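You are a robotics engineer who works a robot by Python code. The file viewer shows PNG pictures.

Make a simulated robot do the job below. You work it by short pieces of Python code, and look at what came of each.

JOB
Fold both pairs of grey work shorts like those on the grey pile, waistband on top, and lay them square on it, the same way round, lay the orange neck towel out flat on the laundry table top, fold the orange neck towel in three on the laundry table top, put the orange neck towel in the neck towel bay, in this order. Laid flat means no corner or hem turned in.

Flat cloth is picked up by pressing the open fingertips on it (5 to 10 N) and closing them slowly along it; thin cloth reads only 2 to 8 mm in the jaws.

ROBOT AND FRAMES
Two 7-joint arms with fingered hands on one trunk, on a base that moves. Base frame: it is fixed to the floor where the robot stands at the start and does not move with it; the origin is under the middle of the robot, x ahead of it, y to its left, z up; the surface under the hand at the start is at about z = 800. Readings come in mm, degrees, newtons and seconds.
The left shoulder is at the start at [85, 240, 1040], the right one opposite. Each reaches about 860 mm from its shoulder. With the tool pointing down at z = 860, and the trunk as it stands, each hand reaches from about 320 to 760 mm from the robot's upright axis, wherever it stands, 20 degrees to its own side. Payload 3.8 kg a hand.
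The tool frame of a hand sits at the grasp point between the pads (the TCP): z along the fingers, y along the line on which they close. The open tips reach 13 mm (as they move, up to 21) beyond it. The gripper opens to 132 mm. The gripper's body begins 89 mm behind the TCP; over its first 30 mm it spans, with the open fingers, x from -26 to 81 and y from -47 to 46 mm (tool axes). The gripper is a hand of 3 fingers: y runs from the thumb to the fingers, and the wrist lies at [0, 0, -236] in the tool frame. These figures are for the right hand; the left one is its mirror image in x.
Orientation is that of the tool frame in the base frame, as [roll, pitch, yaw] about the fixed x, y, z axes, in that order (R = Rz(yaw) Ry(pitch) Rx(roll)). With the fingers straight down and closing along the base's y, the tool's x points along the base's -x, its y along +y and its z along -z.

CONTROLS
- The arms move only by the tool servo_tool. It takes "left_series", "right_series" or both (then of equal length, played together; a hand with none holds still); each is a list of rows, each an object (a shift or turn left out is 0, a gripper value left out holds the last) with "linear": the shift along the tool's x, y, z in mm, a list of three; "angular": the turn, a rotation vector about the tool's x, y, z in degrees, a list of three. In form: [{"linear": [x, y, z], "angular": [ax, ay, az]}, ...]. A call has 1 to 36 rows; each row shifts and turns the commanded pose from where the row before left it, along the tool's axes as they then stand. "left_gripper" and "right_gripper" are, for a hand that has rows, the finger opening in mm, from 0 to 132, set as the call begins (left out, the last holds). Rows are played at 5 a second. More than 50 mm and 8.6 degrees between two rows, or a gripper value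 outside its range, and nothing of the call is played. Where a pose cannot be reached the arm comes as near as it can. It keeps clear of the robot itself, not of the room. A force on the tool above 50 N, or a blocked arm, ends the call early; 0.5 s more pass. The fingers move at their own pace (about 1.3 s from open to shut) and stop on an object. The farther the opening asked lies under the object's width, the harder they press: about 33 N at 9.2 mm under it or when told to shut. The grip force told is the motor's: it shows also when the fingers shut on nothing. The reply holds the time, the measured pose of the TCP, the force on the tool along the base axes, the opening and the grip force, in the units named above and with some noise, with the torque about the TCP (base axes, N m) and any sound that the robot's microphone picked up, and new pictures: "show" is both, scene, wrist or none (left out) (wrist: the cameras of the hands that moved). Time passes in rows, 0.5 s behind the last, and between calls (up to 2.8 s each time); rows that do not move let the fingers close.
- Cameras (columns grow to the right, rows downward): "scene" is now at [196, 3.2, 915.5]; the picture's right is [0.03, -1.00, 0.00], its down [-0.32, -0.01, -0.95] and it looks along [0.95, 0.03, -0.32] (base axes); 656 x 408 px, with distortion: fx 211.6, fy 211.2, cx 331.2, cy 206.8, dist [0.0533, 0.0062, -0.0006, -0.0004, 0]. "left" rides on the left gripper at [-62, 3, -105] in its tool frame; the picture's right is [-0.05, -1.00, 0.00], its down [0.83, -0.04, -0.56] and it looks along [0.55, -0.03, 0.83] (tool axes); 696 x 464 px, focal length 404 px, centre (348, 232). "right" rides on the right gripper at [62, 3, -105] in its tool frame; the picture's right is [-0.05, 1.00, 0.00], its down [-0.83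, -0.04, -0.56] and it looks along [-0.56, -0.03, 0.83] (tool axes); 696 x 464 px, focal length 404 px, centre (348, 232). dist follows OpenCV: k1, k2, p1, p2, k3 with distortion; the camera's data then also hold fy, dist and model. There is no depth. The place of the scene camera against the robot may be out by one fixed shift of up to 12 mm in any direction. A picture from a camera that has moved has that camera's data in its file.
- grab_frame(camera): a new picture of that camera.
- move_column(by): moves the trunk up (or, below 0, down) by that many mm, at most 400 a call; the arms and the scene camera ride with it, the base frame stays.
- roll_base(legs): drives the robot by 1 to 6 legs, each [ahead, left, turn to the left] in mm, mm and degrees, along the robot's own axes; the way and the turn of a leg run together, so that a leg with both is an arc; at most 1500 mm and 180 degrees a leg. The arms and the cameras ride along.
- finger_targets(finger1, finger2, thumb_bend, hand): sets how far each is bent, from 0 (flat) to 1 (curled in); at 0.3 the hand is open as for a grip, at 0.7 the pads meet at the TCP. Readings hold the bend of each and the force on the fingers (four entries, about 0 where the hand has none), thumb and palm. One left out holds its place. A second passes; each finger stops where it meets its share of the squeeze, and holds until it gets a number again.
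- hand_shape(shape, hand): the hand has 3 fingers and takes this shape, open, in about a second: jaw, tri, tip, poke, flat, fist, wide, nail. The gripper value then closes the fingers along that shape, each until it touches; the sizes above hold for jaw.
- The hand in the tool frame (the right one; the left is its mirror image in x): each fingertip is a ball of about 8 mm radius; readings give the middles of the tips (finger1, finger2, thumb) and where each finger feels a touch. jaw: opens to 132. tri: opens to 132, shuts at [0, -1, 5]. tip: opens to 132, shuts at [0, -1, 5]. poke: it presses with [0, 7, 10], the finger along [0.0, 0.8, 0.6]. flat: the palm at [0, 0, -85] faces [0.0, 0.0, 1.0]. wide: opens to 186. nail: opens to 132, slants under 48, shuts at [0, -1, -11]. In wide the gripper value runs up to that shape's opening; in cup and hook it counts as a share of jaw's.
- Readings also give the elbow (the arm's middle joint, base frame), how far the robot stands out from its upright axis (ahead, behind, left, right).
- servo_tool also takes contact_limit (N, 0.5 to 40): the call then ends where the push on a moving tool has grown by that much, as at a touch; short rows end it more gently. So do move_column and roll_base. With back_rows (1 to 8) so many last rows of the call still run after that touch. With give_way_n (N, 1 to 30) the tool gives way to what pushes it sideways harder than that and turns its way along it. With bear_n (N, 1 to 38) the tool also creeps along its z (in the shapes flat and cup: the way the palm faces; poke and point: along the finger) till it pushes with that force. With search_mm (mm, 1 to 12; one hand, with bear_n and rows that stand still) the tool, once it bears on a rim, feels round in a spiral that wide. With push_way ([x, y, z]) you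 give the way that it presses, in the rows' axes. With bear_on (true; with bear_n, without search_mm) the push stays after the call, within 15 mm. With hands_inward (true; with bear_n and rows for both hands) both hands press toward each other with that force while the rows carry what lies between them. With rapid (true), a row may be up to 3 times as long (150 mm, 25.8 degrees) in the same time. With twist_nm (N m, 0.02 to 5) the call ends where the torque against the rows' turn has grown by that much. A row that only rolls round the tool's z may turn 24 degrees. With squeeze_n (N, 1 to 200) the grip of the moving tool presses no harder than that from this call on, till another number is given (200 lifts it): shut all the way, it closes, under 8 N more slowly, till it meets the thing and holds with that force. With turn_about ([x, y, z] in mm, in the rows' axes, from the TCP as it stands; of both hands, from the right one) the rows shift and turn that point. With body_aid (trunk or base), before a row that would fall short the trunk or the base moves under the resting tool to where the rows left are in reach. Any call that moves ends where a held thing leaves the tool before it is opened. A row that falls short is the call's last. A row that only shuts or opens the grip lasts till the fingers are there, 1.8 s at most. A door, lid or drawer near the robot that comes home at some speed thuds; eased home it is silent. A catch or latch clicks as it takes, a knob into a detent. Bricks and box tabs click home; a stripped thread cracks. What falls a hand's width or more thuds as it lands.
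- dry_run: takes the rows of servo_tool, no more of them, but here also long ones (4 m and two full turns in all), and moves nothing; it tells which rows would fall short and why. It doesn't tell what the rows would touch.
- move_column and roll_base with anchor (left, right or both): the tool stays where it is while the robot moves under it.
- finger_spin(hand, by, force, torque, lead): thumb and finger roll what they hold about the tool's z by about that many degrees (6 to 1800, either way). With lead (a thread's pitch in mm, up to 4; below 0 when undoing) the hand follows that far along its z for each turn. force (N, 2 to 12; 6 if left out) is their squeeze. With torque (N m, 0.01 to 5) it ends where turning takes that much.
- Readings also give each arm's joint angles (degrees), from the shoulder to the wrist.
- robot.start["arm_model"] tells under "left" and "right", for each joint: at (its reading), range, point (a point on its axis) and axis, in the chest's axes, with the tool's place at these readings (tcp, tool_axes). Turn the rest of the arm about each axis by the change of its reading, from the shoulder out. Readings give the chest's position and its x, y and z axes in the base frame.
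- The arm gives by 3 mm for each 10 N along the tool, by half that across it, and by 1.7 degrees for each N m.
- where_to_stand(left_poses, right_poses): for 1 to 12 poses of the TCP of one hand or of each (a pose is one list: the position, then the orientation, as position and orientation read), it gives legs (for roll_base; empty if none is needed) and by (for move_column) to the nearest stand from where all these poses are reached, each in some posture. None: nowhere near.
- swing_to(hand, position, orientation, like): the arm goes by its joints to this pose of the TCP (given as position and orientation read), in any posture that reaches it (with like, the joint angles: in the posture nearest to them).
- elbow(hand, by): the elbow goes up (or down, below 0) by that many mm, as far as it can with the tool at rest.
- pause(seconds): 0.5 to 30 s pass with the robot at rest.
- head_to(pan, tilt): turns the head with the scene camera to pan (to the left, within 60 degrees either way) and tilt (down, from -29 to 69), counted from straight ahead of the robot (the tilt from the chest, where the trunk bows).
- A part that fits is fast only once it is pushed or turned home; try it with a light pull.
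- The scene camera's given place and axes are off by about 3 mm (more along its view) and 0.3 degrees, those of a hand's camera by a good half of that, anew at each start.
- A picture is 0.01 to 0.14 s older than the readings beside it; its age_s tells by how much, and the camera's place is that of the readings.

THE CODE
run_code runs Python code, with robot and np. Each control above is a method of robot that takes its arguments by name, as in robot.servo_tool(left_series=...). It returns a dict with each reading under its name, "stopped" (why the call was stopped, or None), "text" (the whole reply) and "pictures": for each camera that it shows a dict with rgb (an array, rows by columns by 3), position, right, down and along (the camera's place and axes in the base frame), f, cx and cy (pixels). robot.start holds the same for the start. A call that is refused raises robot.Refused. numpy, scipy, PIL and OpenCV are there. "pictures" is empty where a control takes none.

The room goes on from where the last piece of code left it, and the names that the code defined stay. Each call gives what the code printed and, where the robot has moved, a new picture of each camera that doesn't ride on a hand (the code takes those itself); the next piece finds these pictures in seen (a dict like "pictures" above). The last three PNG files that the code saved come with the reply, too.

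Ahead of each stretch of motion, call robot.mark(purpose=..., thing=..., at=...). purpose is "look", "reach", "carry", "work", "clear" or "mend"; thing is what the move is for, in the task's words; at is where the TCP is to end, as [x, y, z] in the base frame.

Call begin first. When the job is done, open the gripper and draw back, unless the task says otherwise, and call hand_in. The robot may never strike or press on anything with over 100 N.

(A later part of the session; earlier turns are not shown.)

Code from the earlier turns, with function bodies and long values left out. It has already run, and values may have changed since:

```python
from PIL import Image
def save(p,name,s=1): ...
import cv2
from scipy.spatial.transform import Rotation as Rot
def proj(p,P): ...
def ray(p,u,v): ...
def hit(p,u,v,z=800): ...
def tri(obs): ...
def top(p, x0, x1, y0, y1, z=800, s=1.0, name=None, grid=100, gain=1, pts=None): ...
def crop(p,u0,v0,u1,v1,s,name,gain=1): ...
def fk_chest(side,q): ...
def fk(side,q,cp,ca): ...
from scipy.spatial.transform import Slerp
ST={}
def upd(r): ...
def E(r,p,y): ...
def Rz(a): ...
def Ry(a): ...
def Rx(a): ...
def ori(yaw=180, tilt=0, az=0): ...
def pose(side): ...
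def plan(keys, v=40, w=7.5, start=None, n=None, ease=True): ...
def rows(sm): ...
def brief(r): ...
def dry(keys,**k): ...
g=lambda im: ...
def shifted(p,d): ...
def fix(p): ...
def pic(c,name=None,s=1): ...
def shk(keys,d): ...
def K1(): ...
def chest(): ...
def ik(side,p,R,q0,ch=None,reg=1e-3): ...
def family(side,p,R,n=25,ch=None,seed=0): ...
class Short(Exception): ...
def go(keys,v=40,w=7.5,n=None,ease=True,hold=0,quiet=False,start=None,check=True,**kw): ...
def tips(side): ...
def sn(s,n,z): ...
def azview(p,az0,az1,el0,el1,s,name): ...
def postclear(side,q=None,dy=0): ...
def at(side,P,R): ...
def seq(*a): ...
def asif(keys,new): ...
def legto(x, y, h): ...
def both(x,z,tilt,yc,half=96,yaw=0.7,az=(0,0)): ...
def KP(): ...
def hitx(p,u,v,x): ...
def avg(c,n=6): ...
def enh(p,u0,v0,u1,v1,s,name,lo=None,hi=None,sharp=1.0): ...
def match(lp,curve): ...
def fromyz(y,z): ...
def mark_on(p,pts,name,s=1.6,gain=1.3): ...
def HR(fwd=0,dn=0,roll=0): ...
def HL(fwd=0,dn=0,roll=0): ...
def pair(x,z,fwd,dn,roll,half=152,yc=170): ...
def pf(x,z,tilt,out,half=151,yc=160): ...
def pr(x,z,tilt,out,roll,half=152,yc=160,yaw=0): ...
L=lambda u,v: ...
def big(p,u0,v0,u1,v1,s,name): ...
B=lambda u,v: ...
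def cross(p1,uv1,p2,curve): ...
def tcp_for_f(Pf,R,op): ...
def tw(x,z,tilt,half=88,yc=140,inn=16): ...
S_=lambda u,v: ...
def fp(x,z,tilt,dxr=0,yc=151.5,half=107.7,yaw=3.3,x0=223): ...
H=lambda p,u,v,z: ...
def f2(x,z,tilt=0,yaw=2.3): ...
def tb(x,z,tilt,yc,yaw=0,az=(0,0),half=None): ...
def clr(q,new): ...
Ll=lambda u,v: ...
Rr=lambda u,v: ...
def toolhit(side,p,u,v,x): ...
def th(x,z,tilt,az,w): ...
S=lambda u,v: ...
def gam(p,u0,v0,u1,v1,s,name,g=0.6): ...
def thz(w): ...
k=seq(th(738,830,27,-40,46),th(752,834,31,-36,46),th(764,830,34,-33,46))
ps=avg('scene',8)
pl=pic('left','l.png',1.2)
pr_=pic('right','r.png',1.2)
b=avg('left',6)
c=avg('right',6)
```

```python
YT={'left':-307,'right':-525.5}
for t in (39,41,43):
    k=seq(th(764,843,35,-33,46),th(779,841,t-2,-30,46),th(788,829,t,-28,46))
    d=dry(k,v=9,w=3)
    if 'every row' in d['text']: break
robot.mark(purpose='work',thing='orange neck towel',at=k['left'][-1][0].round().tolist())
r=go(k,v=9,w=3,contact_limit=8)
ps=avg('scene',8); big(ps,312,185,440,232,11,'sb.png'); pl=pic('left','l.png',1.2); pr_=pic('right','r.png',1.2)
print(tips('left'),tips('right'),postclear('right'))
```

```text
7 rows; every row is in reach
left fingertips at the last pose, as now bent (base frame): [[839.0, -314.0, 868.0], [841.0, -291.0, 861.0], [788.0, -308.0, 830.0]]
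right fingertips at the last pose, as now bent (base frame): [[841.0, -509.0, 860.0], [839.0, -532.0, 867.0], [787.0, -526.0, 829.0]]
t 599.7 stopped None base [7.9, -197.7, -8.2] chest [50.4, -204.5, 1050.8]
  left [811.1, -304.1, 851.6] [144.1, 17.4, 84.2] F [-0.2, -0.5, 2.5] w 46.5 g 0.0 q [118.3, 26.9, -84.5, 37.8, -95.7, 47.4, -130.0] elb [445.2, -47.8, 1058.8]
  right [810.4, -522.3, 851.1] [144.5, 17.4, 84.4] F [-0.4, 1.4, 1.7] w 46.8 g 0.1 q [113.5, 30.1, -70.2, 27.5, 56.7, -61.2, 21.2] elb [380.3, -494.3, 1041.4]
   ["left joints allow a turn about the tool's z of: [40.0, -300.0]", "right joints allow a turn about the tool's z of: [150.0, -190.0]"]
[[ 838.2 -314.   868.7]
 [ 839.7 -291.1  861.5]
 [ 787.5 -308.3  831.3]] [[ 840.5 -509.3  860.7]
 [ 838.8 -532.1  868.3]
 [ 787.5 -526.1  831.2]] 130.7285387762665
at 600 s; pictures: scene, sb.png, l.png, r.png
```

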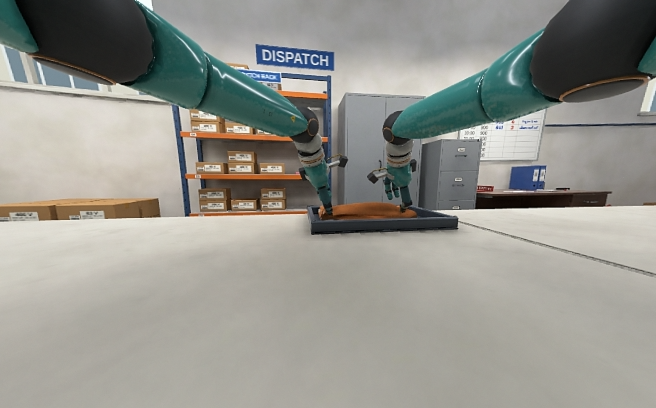

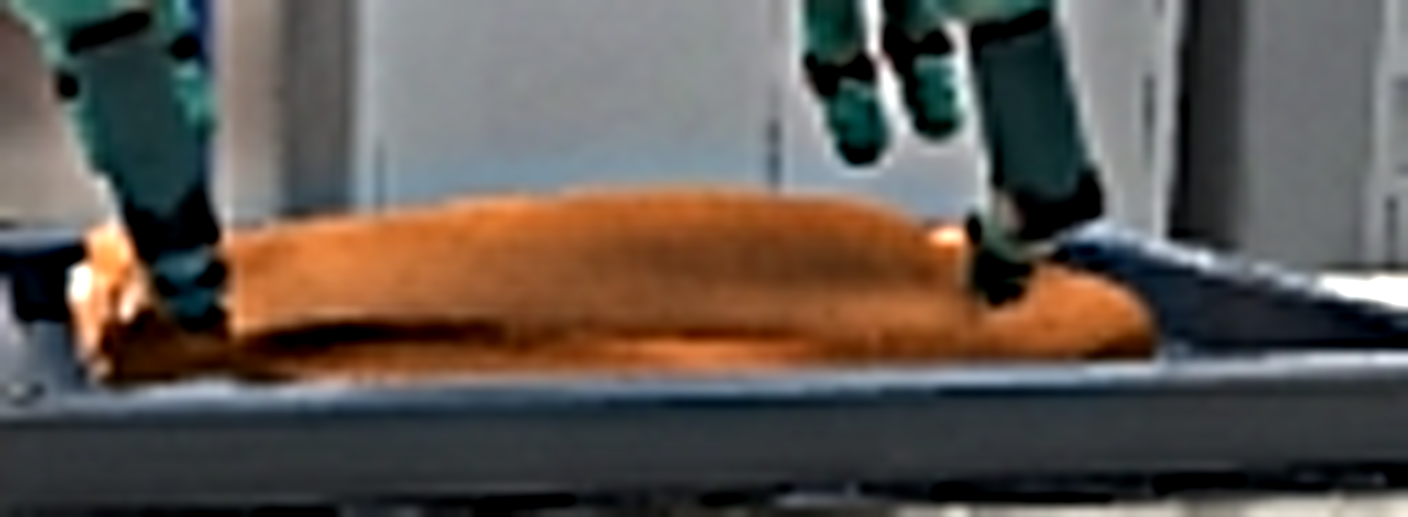

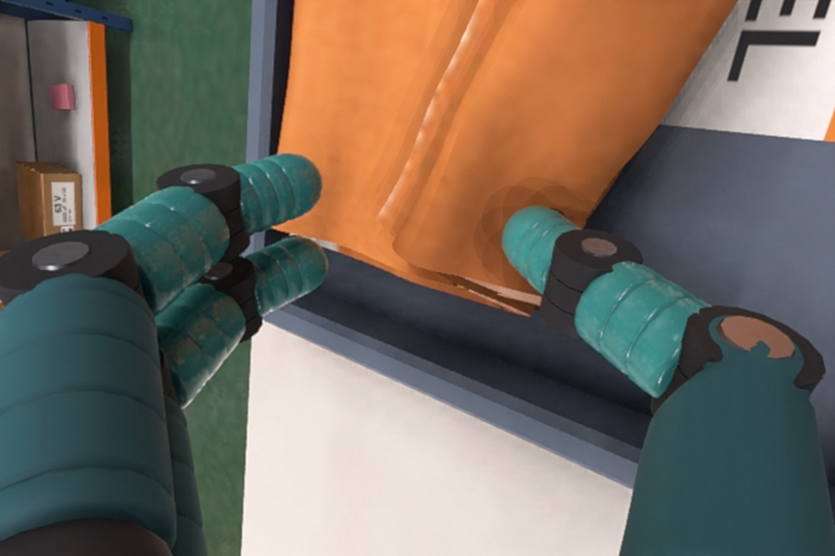

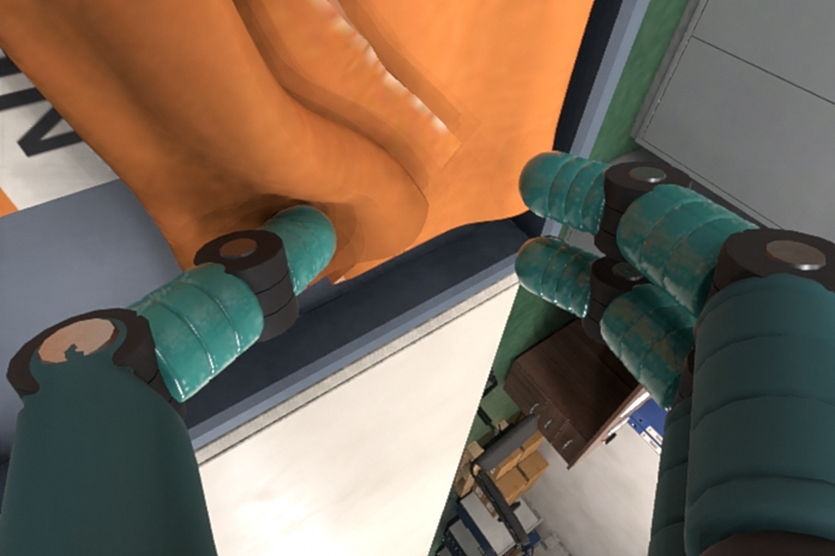

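```python
for z in (812,825): print(z,[H(pl,u,v,z) for u,v in ((737,2),(660,125),(590,215),(530,315))],[H(pr_,u,v,z) for u,v in ((2,52),(120,178),(180,268))])
print('far',[H(pl,u,v,820) for u,v in ((294,2),(285,100),(273,228))],[H(pr_,u,v,820) for u,v in ((592,2),(565,100),(522,212))])
print('flap edge',[H(pl,u,v,835) for u,v in ((480,2),(430,110),(380,218))],[H(pr_,u,v,835) for u,v in ((330,2),(400,90),(460,145))])
YT={'left':-307.5,'right':-526.5}
k=seq(th(775,829,36,-30,46),th(757,825,32,-34,46))
dry(k,v=7,w=3)
robot.mark(purpose='work',thing='orange neck towel',at=k['left'][-1][0].round().tolist())
r=go(k,v=7,w=3,contact_limit=10)
ps=avg('scene',8); big(ps,312,185,440,232,11,'sb.png'); pl=pic('left','l.png',1.2); pr_=pic('right','r.png',1.2)
print(tips('left'),tips('right'),postclear('right'))
```

```text
812 [[759.0, -372.0], [768.0, -344.0], [780.0, -318.0], [791.0, -284.0]] [[751.0, -476.0], [757.0, -506.0], [760.0, -538.0]]
825 [[758.0, -368.0], [767.0, -342.0], [777.0, -319.0], [787.0, -289.0]] [[752.0, -471.0], [758.0, -497.0], [760.0, -525.0]]
far [[895.0, -371.0], [897.0, -338.0], [899.0, -289.0]] [[895.0, -493.0], [896.0, -525.0], [890.0, -576.0]]
flap edge [[813.0, -366.0], [823.0, -339.0], [835.0, -307.0]] [[801.0, -470.0], [816.0, -490.0], [835.0, -512.0]]
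6 rows; every row is in reach
left fingertips at the last pose, as now bent (base frame): [[813.0, -314.0, 855.0], [815.0, -291.0, 848.0], [758.0, -307.0, 825.0]]
right fingertips at the last pose, as now bent (base frame): [[815.0, -510.0, 848.0], [814.0, -533.0, 855.0], [758.0, -526.0, 825.0]]
t 601.7 stopped None base [7.9, -197.7, -8.2] chest [50.9, -204.4, 1050.7]
  left [784.3, -302.9, 843.7] [152.4, 16.7, 86.1] F [0.0, -0.5, -0.2] w 45.2 g 0.1 q [118.6, 26.8, -82.5, 37.5, -90.7, 55.1, -133.0] elb [442.8, -48.5, 1061.1]
  right [784.3, -523.1, 842.4] [152.3, 17.1, 86.2] F [-0.4, -0.2, -0.4] w 46.5 g 0.1 q [113.8, 30.4, -68.6, 27.4, 59.8, -68.7, 17.5] elb [383.2, -494.0, 1044.9]
   ["left joints allow a turn about the tool's z of: [40.0, -300.0]", "right joints allow a turn about the tool's z of: [160.0, -190.0]"]
[[ 813.4 -313.4  856.7]
 [ 814.1 -290.4  849.9]
 [ 757.7 -306.8  825.9]] [[ 815.5 -510.5  848.2]
 [ 814.6 -533.4  855.6]
 [ 757.8 -526.7  824.6]] 130.5778909450762
at 602 s; pictures: scene, sb.png, l.png, r.png
```

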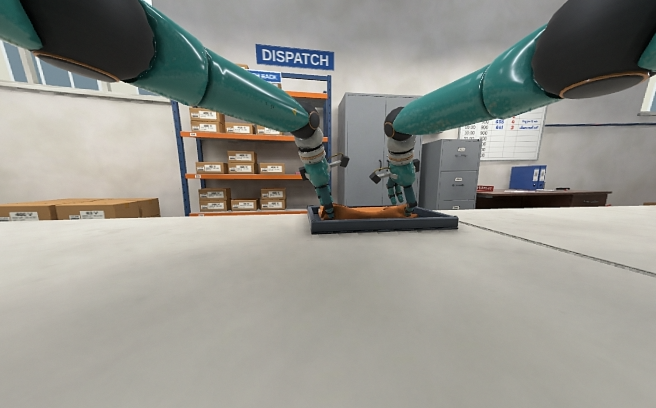

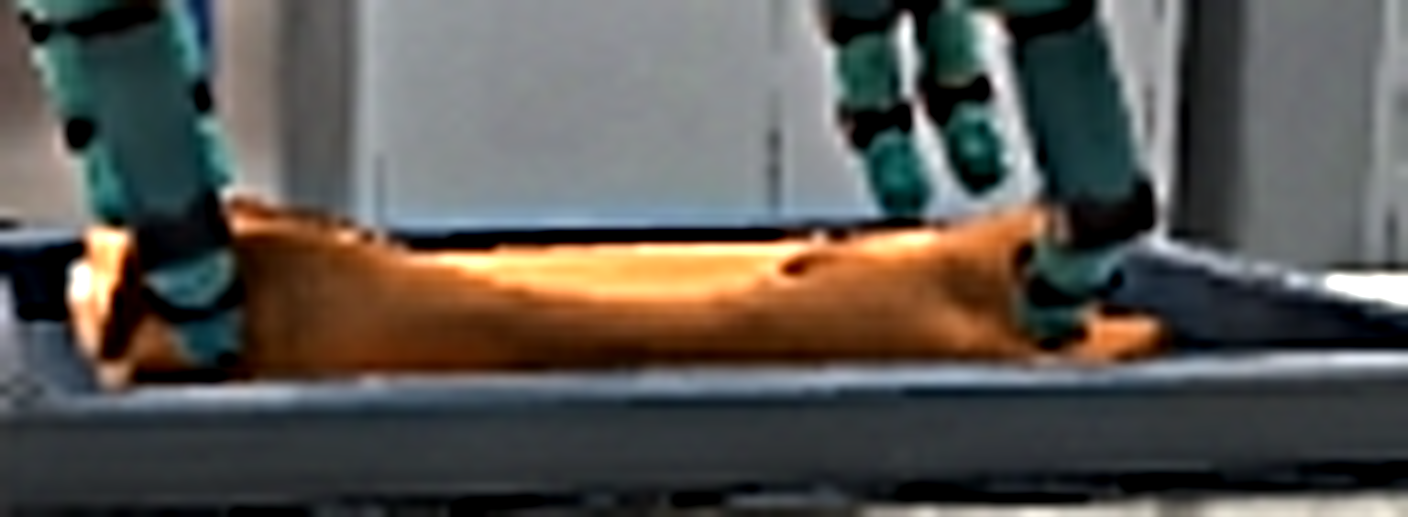

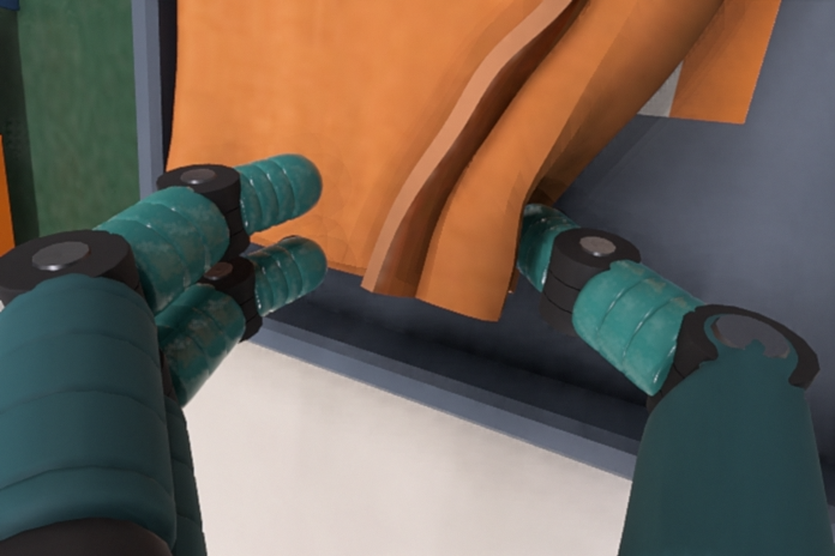

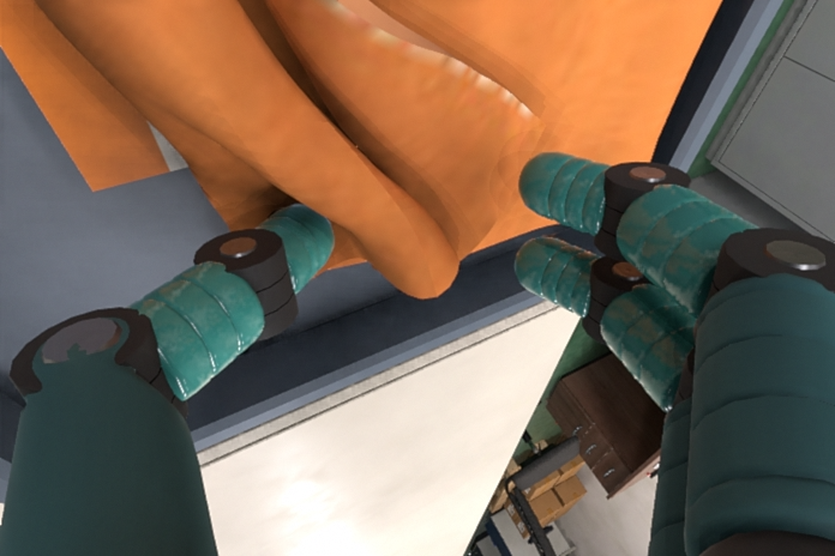

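```python
b=avg('left',6); c=avg('right',6)
gam(b,280,0,640,300,3.0,'lb.png',0.75); gam(c,0,0,460,300,2.8,'rb.png',0.75)
for z in (812,825): print(z,[H(pl,u,v,z) for u,v in ((722,2),(640,115),(560,200),(515,290))],[H(pr_,u,v,z) for u,v in ((38,2),(100,75),(150,122),(190,170),(230,228),(330,270))])
print('far',[H(pl,u,v,820) for u,v in ((178,2),(176,100),(168,165))],[H(pr_,u,v,820) for u,v in ((722,2),(680,90),(653,160))])
print('crest',[H(pl,u,v,848) for u,v in ((620,2),(530,130),(480,220),(460,310))],[H(pr_,u,v,845) for u,v in ((150,2),(280,130),(380,220),(430,290))])
```

```text
812 [[730.0, -370.0], [741.0, -344.0], [756.0, -321.0], [763.0, -292.0]] [[731.0, -469.0], [734.0, -482.0], [739.0, -493.0], [742.0, -507.0], [746.0, -527.0], [770.0, -556.0]]
825 [[730.0, -366.0], [741.0, -343.0], [754.0, -322.0], [761.0, -296.0]] [[732.0, -465.0], [735.0, -476.0], [739.0, -486.0], [743.0, -498.0], [746.0, -515.0], [767.0, -541.0]]
far [[893.0, -366.0], [895.0, -334.0], [900.0, -310.0]] [[897.0, -492.0], [897.0, -520.0], [901.0, -550.0]]
crest [[747.0, -360.0], [759.0, -337.0], [767.0, -317.0], [768.0, -295.0]] [[746.0, -460.0], [758.0, -481.0], [775.0, -508.0], [788.0, -540.0]]
at 602 s; pictures: lb.png, rb.png
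```

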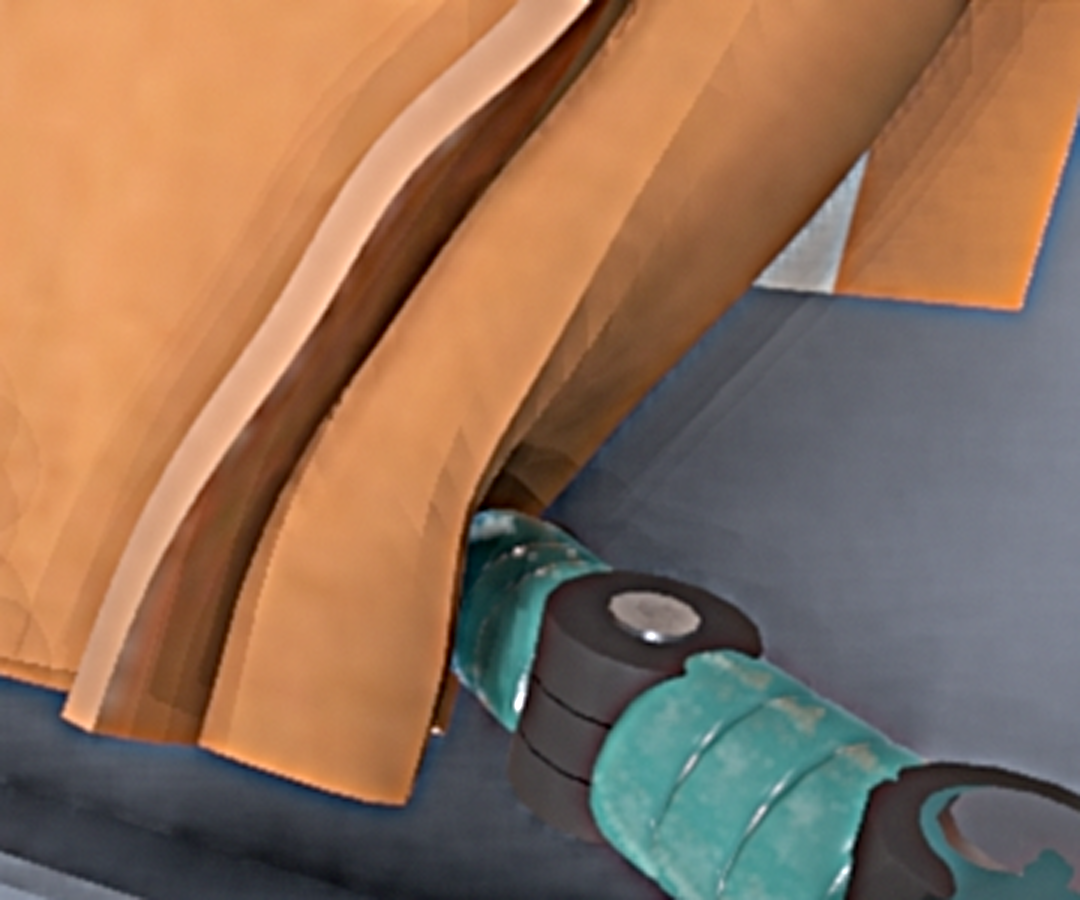

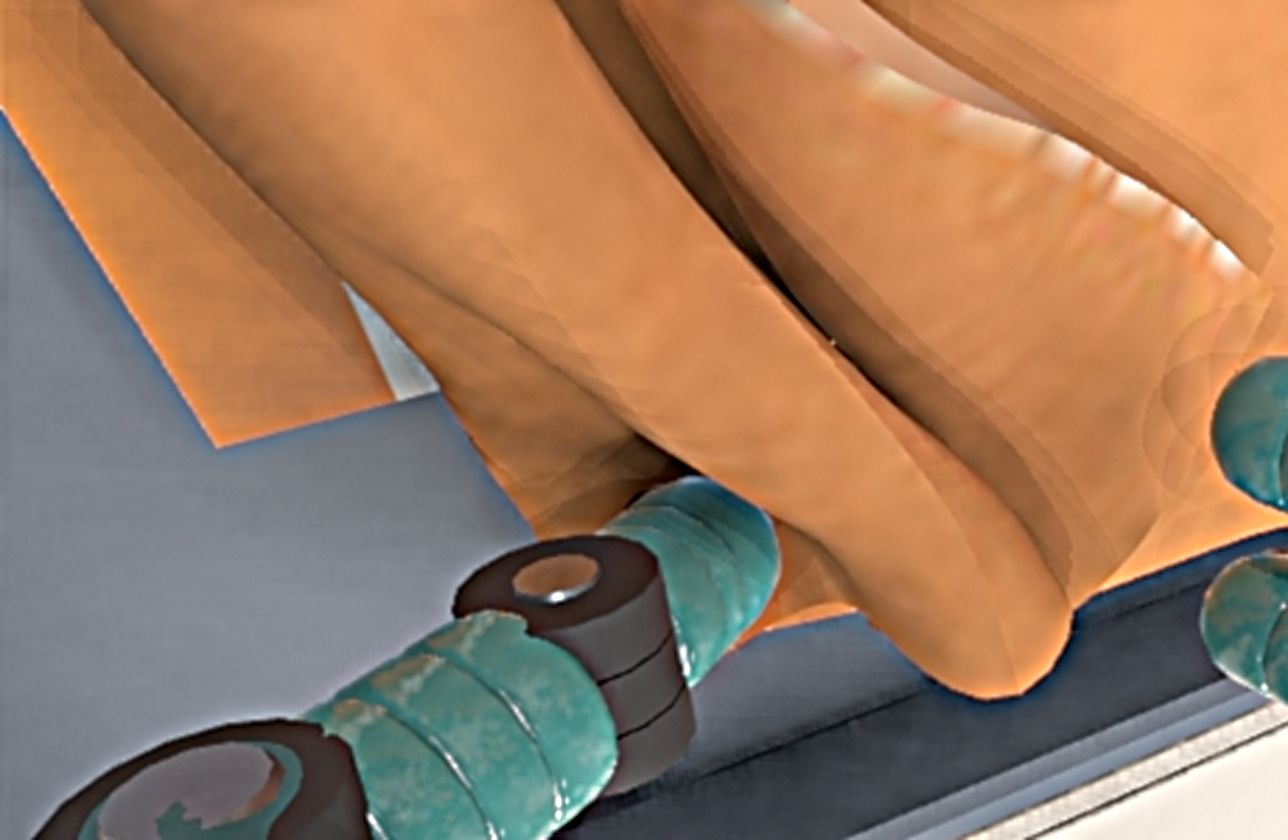

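```python
robot.mark(purpose='work',thing='orange neck towel',at=[745,-523,837])
pL,RL=pose('left'); pR,RR=pose('right')
r=go({'left':[(pL+[6,0,8],RL)],'right':[(pR+[0,0,-9],RR)]},v=3,ease=False,contact_limit=3.5)
print(tips('right'))
```

```text
t 603.4 stopped stopped in row 4 (right hand): the force on the tool changed by as much as was asked; the commanded pose now lies on the row's line, as far along as the tool got base [7.9, -197.7, -8.2] chest [50.8, -204.4, 1050.7]
  left [789.9, -304.0, 850.1] [152.4, 16.7, 86.1] F [0.5, 0.7, 0.6] w 45.2 g 0.1 q [119.2, 25.0, -81.6, 33.1, -89.6, 55.8, -136.1] elb [444.8, -57.5, 1061.0]
  right [784.6, -521.8, 836.2] [152.3, 17.1, 86.2] F [1.3, 0.2, 0.8] w 46.6 g 0.1 q [113.4, 30.0, -68.4, 27.0, 59.5, -68.3, 17.5] elb [383.1, -491.9, 1040.3]
   ["left joints allow a turn about the tool's z of: [30.0, -310.0]", "right joints allow a turn about the tool's z of: [160.0, -190.0]", "stopped in row 4 (right hand): the force on the tool changed by as much as was asked; the commanded pose now lies on the row's line, as far along as the tool got"]
[[ 815.8 -509.2  842. ]
 [ 814.9 -532.1  849.4]
 [ 758.7 -525.3  819.3]]
at 603 s; pictures: scene
```

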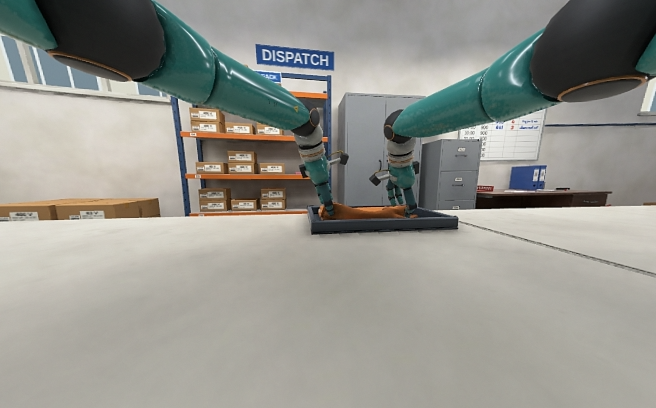

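```python
pR,RR=pose('right')
r=go({'right':[(pR+[-42,-2,0],RR)]},v=6,bear_n=3)
ps=avg('scene',8); big(ps,312,185,440,232,11,'sb.png'); pl=pic('left','l.png',1.2); pr_=pic('right','r.png',1.2)
print(tips('left'),tips('right'),postclear('right'))
```

```text
t 605.9 stopped None base [7.9, -197.7, -8.2] chest [50.4, -204.0, 1050.8]
  left [788.4, -302.4, 849.1] [152.4, 16.8, 86.1] F [-0.5, 0.2, 0.6] w 45.2 g 0.1 q [119.1, 25.1, -81.6, 33.2, -89.6, 55.8, -136.0] elb [447.8, -56.7, 1063.6]
  right [746.4, -526.0, 835.3] [152.2, 16.9, 86.1] F [2.4, 0.9, 8.4] w 45.9 g 0.1 q [108.5, 42.7, -68.5, 54.3, 56.9, -74.7, 30.3] elb [362.3, -565.8, 1034.2]
   ["right joints allow a turn about the tool's z of: [150.0, -200.0]"]
[[ 817.5 -312.9  862.1]
 [ 818.2 -289.9  855.3]
 [ 761.8 -306.3  831.3]] [[ 777.6 -513.4  841.3]
 [ 776.6 -536.4  848.6]
 [ 721.2 -529.1  818.4]] 105.38962307995776
at 606 s; pictures: scene, sb.png, l.png, r.png
```

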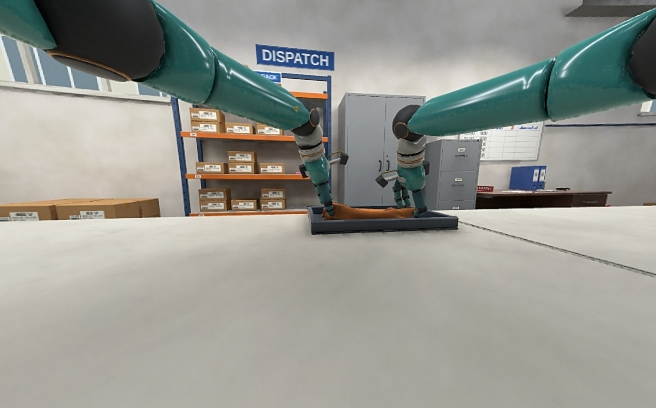

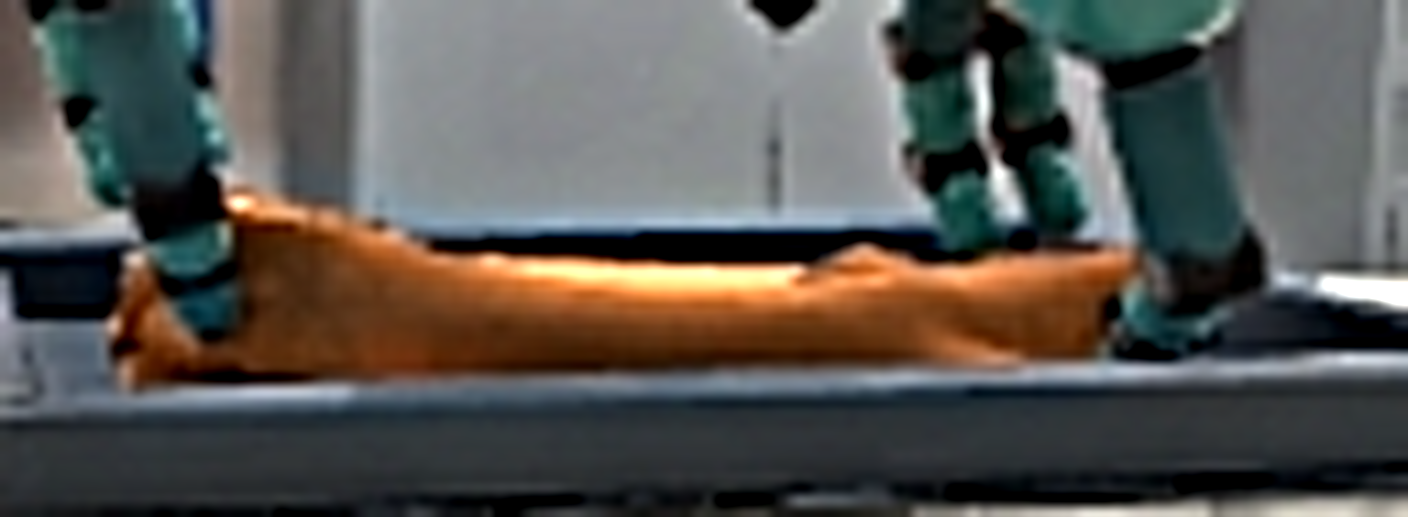

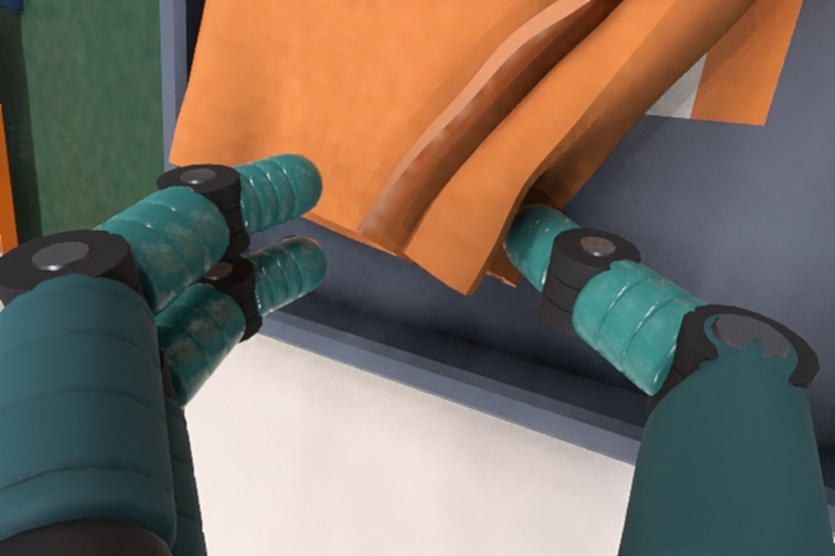

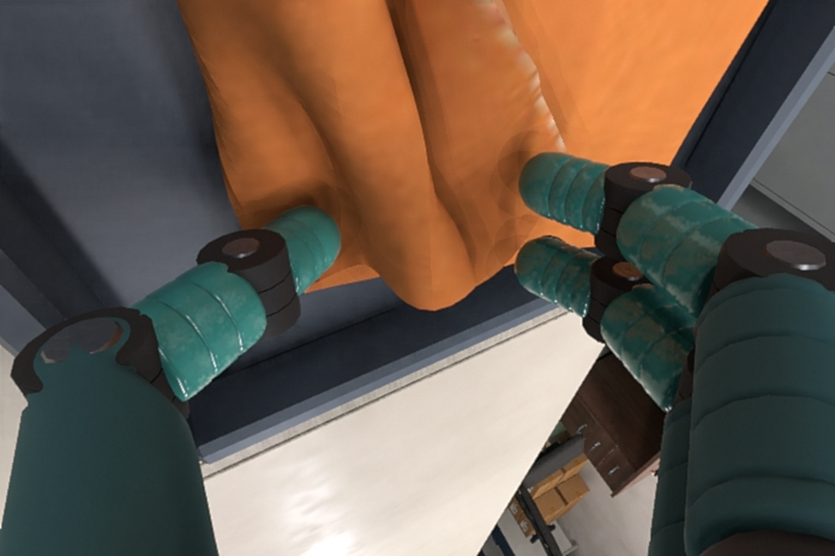

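```python
print('tip L',[H(pl,u,v,812) for u,v in ((752,2),(650,110),(565,200),(517,287))],'R',[H(pr_,u,v,812) for u,v in ((178,2),(210,100),(225,180),(243,228),(302,292),(378,278))])
print('crest L',[H(pl,u,v,848) for u,v in ((650,2),(540,130),(490,220),(450,280))],'R',[H(pr_,u,v,838) for u,v in ((340,2),(385,130),(420,230),(435,300))])
print('flap L',[H(pl,u,v,852) for u,v in ((580,2),(480,80),(400,170),(362,232))],'R',[H(pr_,u,v,830) for u,v in ((495,2),(535,80),(562,152))])
print('far',[H(pl,u,v,820) for u,v in ((205,2),(188,90),(170,163))],[H(pr_,u,v,820) for u,v in ((766,2),(715,90),(672,165))])
for s in ('left','right'):
    _,_,pts=fk(s,ST[s+'_joint angles'],*chest()); print(s,pts.round())
top([pl,pr_],640,930,-630,-210,820,3,'top.png') if False else None
```

```text
tip L [[729.0, -370.0], [744.0, -345.0], [761.0, -319.0], [770.0, -290.0]] R [[712.0, -472.0], [712.0, -490.0], [710.0, -509.0], [710.0, -525.0], [720.0, -557.0], [746.0, -563.0]]
crest L [[748.0, -360.0], [764.0, -336.0], [771.0, -315.0], [779.0, -298.0]] R [[732.0, -466.0], [738.0, -489.0], [746.0, -518.0], [752.0, -548.0]]
flap L [[760.0, -359.0], [778.0, -344.0], [794.0, -323.0], [803.0, -306.0]] R [[765.0, -474.0], [778.0, -492.0], [794.0, -516.0]]
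far [[894.0, -366.0], [902.0, -336.0], [913.0, -308.0]] [[870.0, -493.0], [868.0, -520.0], [866.0, -551.0]]
left [[  93.  -34. 1041.]
 [ 130.   21. 1058.]
 [ 226.    6. 1060.]
 [ 444.  -58. 1061.]
 [ 535.  -99. 1060.]
 [ 686. -234. 1050.]
 [ 710. -250. 1004.]]
right [[  43. -379. 1041.]
 [  63. -443. 1054.]
 [ 149. -488. 1048.]
 [ 363. -565. 1035.]
 [ 461. -548. 1034.]
 [ 642. -456. 1035.]
 [ 666. -472.  988.]]
(side, p, R, q0, ch=None, reg=0.001)
at 606 s; pictures: none, as the robot has not moved
```

```python
def th1(side,x,y,z,tilt,az,w=46):
    R=ori(90,tilt,az); return (np.array([x,y,z])-R.apply(thz(w)),R)
k={'left':[th1('left',760,-315,845,32,-36),th1('left',771,-318,847,33,-36),th1('left',772,-318,836,33,-36),th1('left',767,-318,820,33,-36)]}
dry(k,v=8,w=3)
robot.mark(purpose='mend',thing='orange neck towel',at=k['left'][-1][0].round().tolist())
r=go(k,v=7,w=3,contact_limit=4)
ps=avg('scene',8); big(ps,312,185,440,232,11,'sb.png'); pl=pic('left','l.png',1.2); pr_=pic('right','r.png',1.2)
print(tips('left'),tips('right'))
```

```text
9 rows; every row is in reach
left fingertips at the last pose, as now bent (base frame): [[823.0, -326.0, 851.0], [825.0, -303.0, 843.0], [767.0, -319.0, 820.0]]
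t 608.8 stopped None base [7.9, -197.7, -8.2] chest [48.6, -204.8, 1050.1]
  left [793.8, -314.5, 840.4] [152.4, 18.9, 85.7] F [0.3, -1.5, 2.2] w 46.3 g 0.0 q [118.1, 21.2, -79.5, 25.8, -87.4, 54.3, -141.3] elb [439.4, -77.7, 1049.0]
  right [745.9, -526.3, 835.7] [152.3, 17.0, 86.2] F [1.2, 1.2, 9.3] w 47.4 g 0.1 q [108.6, 42.7, -68.4, 54.2, 56.9, -74.9, 30.2] elb [362.3, -565.8, 1034.2]
   ["left joints allow a turn about the tool's z of: [30.0, -310.0]"]
[[ 822.9 -324.7  853.7]
 [ 823.7 -302.   846.1]
 [ 767.7 -318.2  824.5]] [[ 777.1 -513.7  841.6]
 [ 776.2 -536.6  848.9]
 [ 720.4 -530.4  818.2]]
at 609 s; pictures: scene, sb.png, l.png, r.png
```

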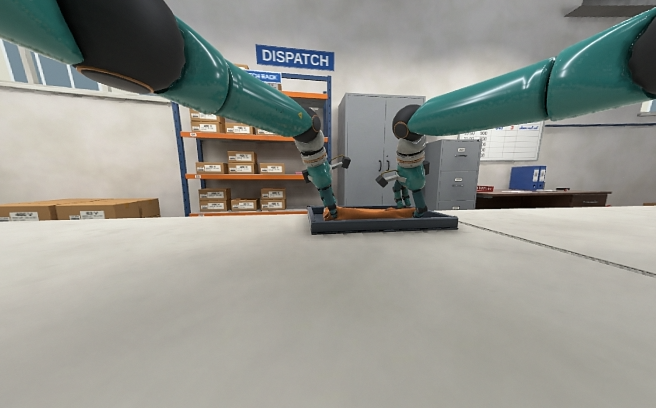

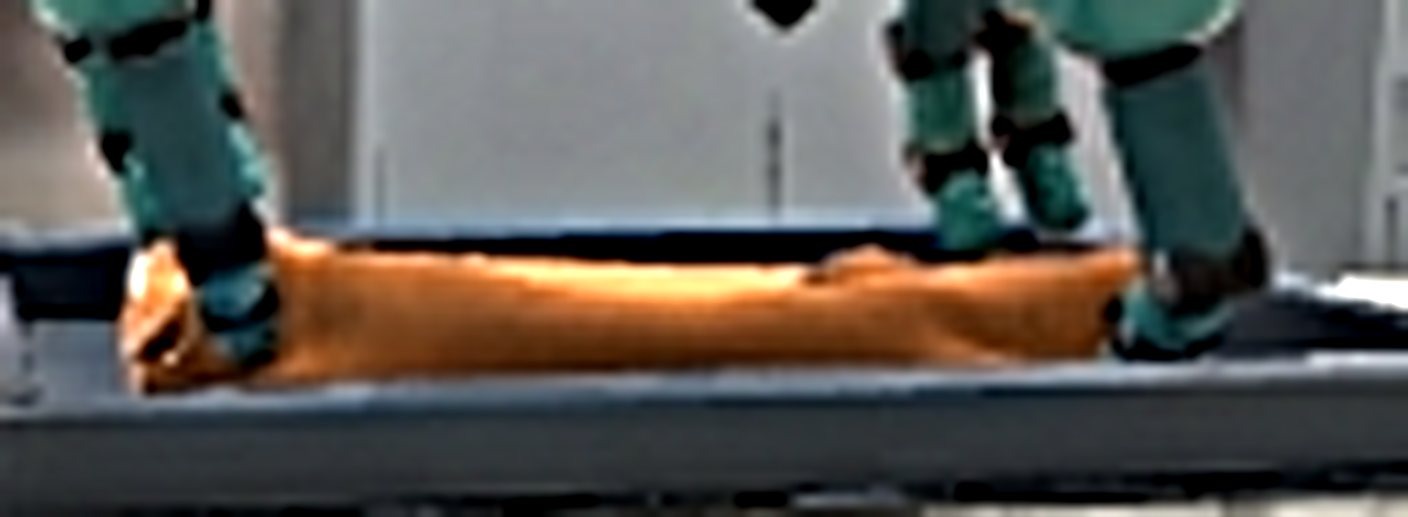

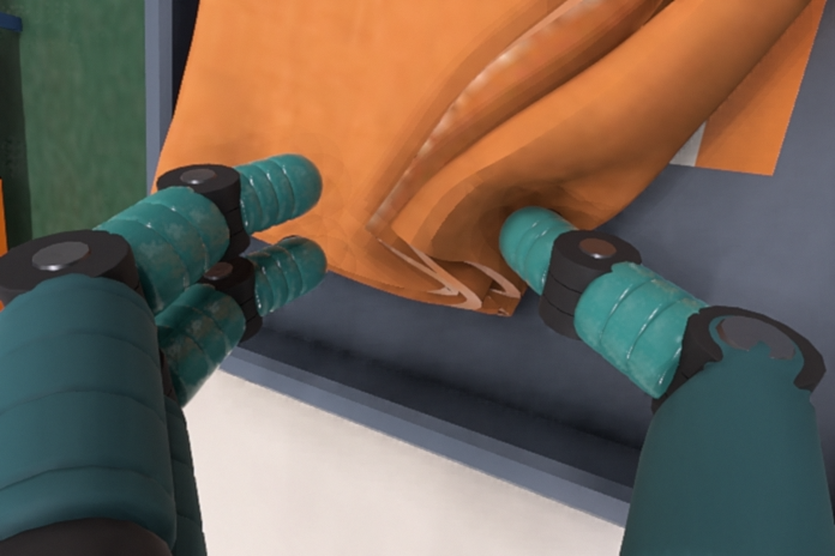

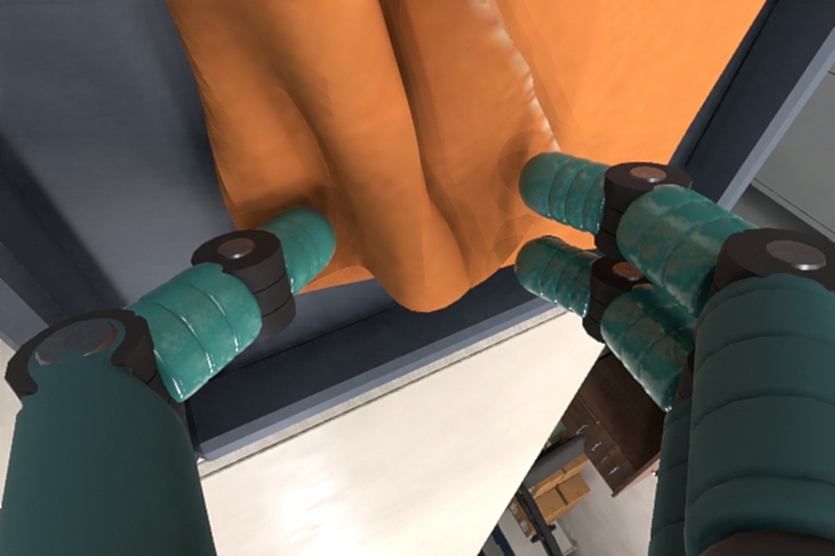

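```python
from scipy.optimize import brentq
def anchor(x,y,z,tilt,az,w):
    T=np.array([[12,8+w/2,5],[-12,8+w/2,5],[0,-9-w/2,4.5]])
    f=lambda a:(lambda P:P[:2,2].min()-P[2,2])(ori(az+a,tilt,az).apply(T))
    a=brentq(f,-20,20); R=ori(az+a,tilt,az); P=R.apply(T); lo=P[np.argmin(P[:2,2])]; mid=(lo+P[2])/2
    p=np.array([x,y,z])-mid; return p,R,(P+p).round()
print('left cam',pl['position'])
pR,RR=pose('right')
for t,a in ((44,5),(46,5),(48,8)):
    p,R,P=anchor(832,-447,836,t,a,104); print(t,a,p.round(),P)
    Rm=Slerp([0,1],Rot.concatenate([RR,R]))
    k={'right':[(pR+[0,0,30],RR),((pR+p)/2+[0,-10,50],Rm(0.5)),(p+[-5,0,22],R),(p,R)]}
    d=dry(k,v=25,w=7.5)
    if 'every row' in d['text']: break
q=ik('right',p,R,ST['right_joint angles']); print(q)
```

```text
left cam [ 744.  -339.9  949.5]
44 5 [ 833. -447.  844.] [[ 855. -504.  853.]
 [ 838. -508.  836.]
 [ 826. -386.  836.]]
16 rows; every row is in reach
right fingertips at the last pose, as now bent (base frame): [[850.0, -476.0, 844.0], [833.0, -481.0, 828.0], [831.0, -417.0, 832.0]]
(array([105.35294203,  30.82991839, -49.58166035,  34.51695809,
        57.2100022 , -50.42829031,  96.83701792]), np.float64(0.00013225602722984132))
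at 609 s; pictures: scene
```

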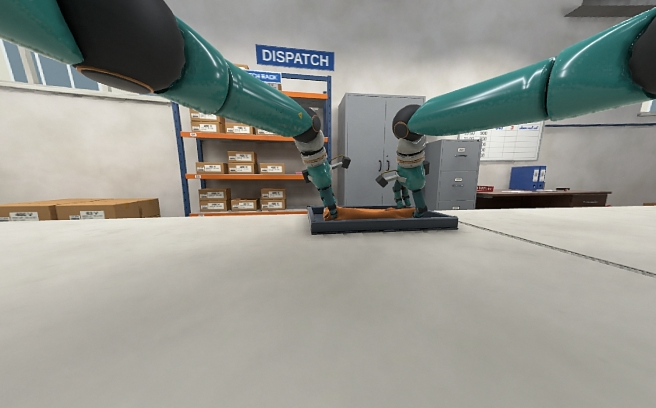

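```python
robot.mark(purpose='mend',thing='orange neck towel',at=[833,-447,832])
r=go({'right':k['right'][:2]},v=25,w=7.5,ease=False,quiet=True)
r=go({'right':k['right'][2:]},v=20,w=7.5,right_gripper=104)
ps=avg('scene',8); big(ps,312,175,440,232,11,'sb.png'); pl=pic('left','l.png',1.2); pr_=pic('right','r.png',1.2)
print(tips('left'),tips('right'),postclear('right'))
```

```text
t 613.3 stopped None base [7.9, -197.7, -8.2] chest [50.3, -205.3, 1050.4]
  left [793.5, -313.7, 840.7] [152.5, 19.0, 85.6] F [0.4, -0.1, 3.4] w 47.3 g 0.1 q [118.3, 21.4, -79.4, 26.0, -87.4, 54.4, -141.2] elb [440.6, -75.9, 1051.3]
  right [833.3, -446.8, 843.3] [174.7, -43.7, 13.0] F [0.1, -1.1, -0.3] w 104.2 g 0.1 q [105.4, 31.5, -50.2, 35.5, 57.9, -50.7, 97.3] elb [375.9, -511.9, 1004.2]
   ["right joints allow a turn about the tool's z of: [80.0, -270.0]"]
[[ 822.6 -324.   854. ]
 [ 823.5 -301.2  846.3]
 [ 766.4 -318.   823.5]] [[ 855.  -504.   851.5]
 [ 838.2 -507.3  835.3]
 [ 826.8 -386.2  836. ]] 123.23189698476786
at 613 s; pictures: scene, sb.png, l.png, r.png
```

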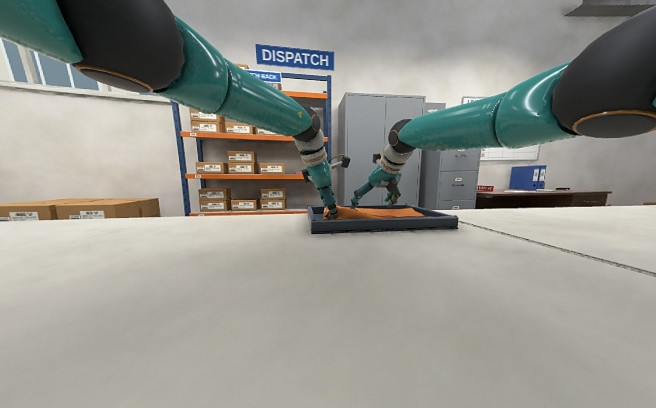

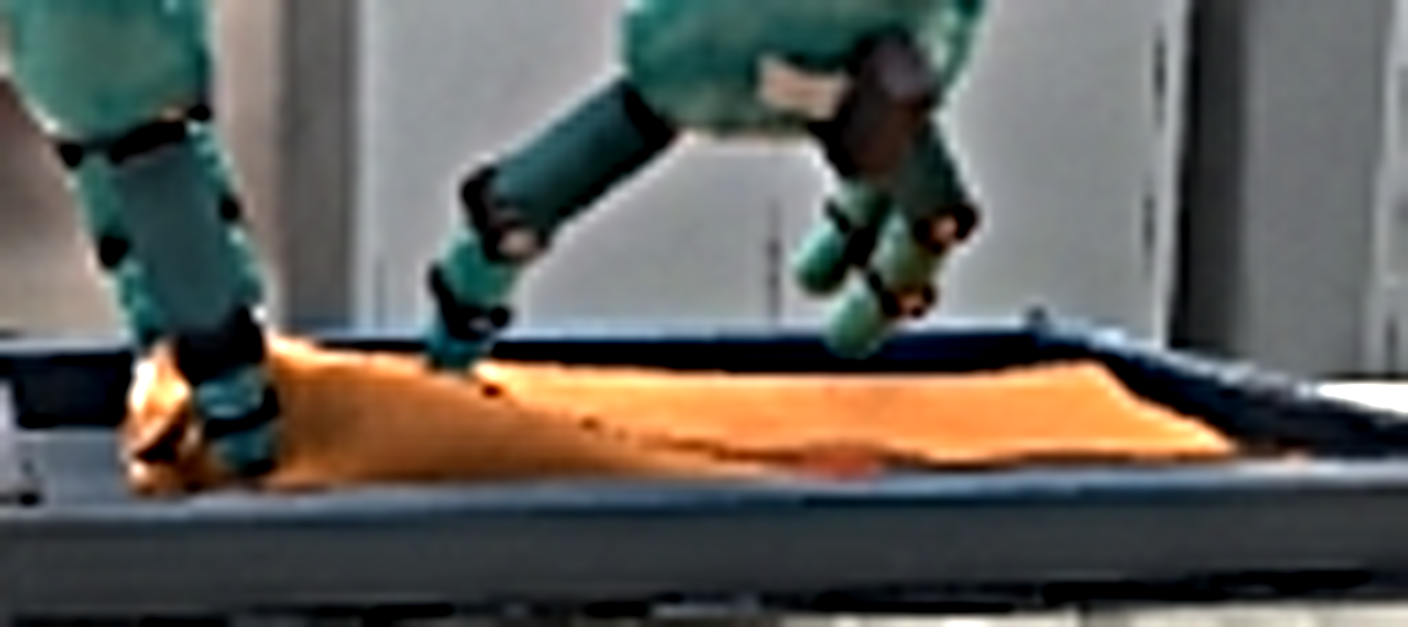

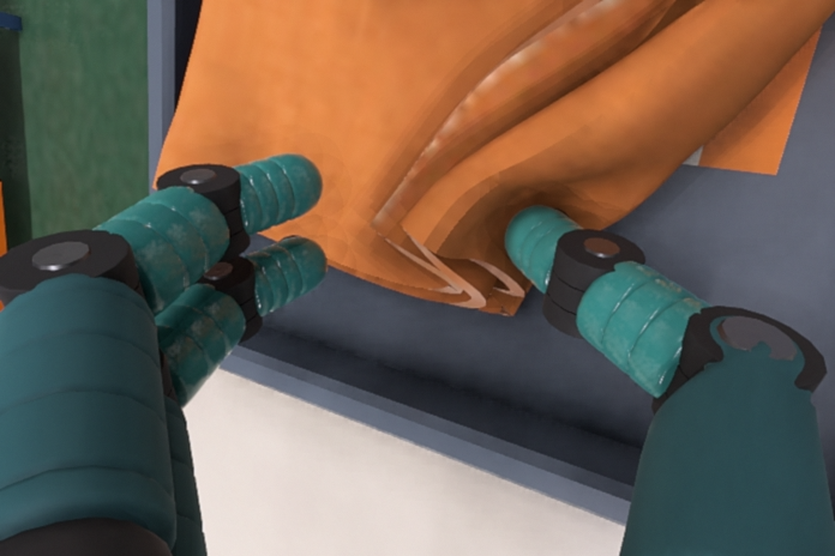

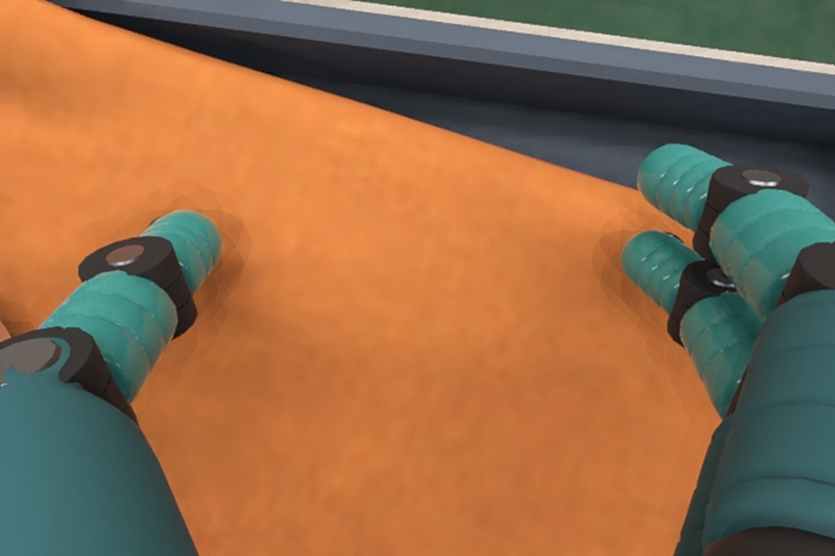

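```python
pR,RR=pose('right')
r=go({'right':[(pR+[0,0,-19],RR)]},v=4,ease=False,contact_limit=8)
print(tips('right'))
```

```text
t 614.8 stopped None base [7.9, -197.7, -8.2] chest [49.8, -205.2, 1050.5]
  left [792.9, -313.5, 840.4] [152.5, 19.0, 85.6] F [-0.5, -0.5, 2.5] w 46.8 g 0.0 q [118.2, 21.4, -79.5, 26.0, -87.4, 54.4, -141.2] elb [440.6, -75.9, 1051.3]
  right [833.5, -446.9, 828.9] [174.6, -43.8, 13.0] F [-0.8, -0.9, 4.0] w 104.3 g 0.1 q [104.5, 30.2, -49.9, 33.2, 57.8, -48.6, 96.1] elb [375.2, -508.6, 999.6]
   ["right joints allow a turn about the tool's z of: [80.0, -270.0]"]
[[ 855.2 -504.1  837.2]
 [ 838.3 -507.4  821. ]
 [ 827.1 -386.3  821.5]]
at 615 s; pictures: scene
```

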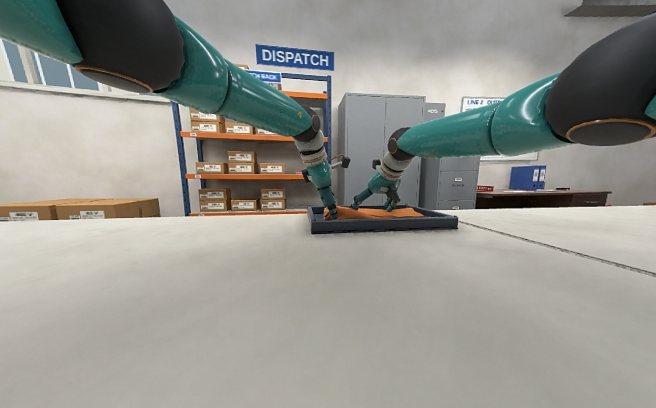

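```python
pL,RL=pose('left'); pR,RR=pose('right')
robot.mark(purpose='work',thing='orange neck towel',at=(pL+[-44,2,-4]).round().tolist())
k={'left':[(pL+[-6,0,0],RL),(pL+[-24,1,-3.5],RL),(pL+[-44,2,-4],RL)],'right':[(pR+[0,0,-4],RR)]*3}
r=go(k,v=6,contact_limit=14)
ps=avg('scene',8); big(ps,312,175,440,232,11,'sb.png'); pl=pic('left','l.png',1.2); pr_=pic('right','r.png',1.2)
print(tips('left'),tips('right'))
```

```text
t 617.5 stopped None base [7.9, -197.7, -8.2] chest [49.7, -205.1, 1049.3]
  left [751.0, -311.7, 834.9] [152.4, 18.9, 85.5] F [0.2, 0.4, 0.1] w 46.7 g 0.1 q [117.9, 33.6, -84.7, 54.9, -95.1, 52.4, -120.2] elb [452.0, -10.6, 1061.5]
  right [835.1, -446.7, 826.5] [174.7, -44.0, 13.1] F [-1.5, -1.4, 8.3] w 104.6 g 0.0 q [104.4, 30.1, -49.8, 33.2, 57.6, -48.3, 96.1] elb [376.2, -507.9, 997.0]
   ["left joints allow a turn about the tool's z of: [50.0, -290.0]", "right joints allow a turn about the tool's z of: [80.0, -270.0]"]
[[ 780.  -322.   848.2]
 [ 781.  -299.3  840.6]
 [ 723.6 -315.9  817.6]] [[ 856.9 -503.9  834.8]
 [ 840.1 -507.2  818.5]
 [ 828.5 -386.1  819.2]]
at 618 s; pictures: scene, sb.png, l.png, r.png
```

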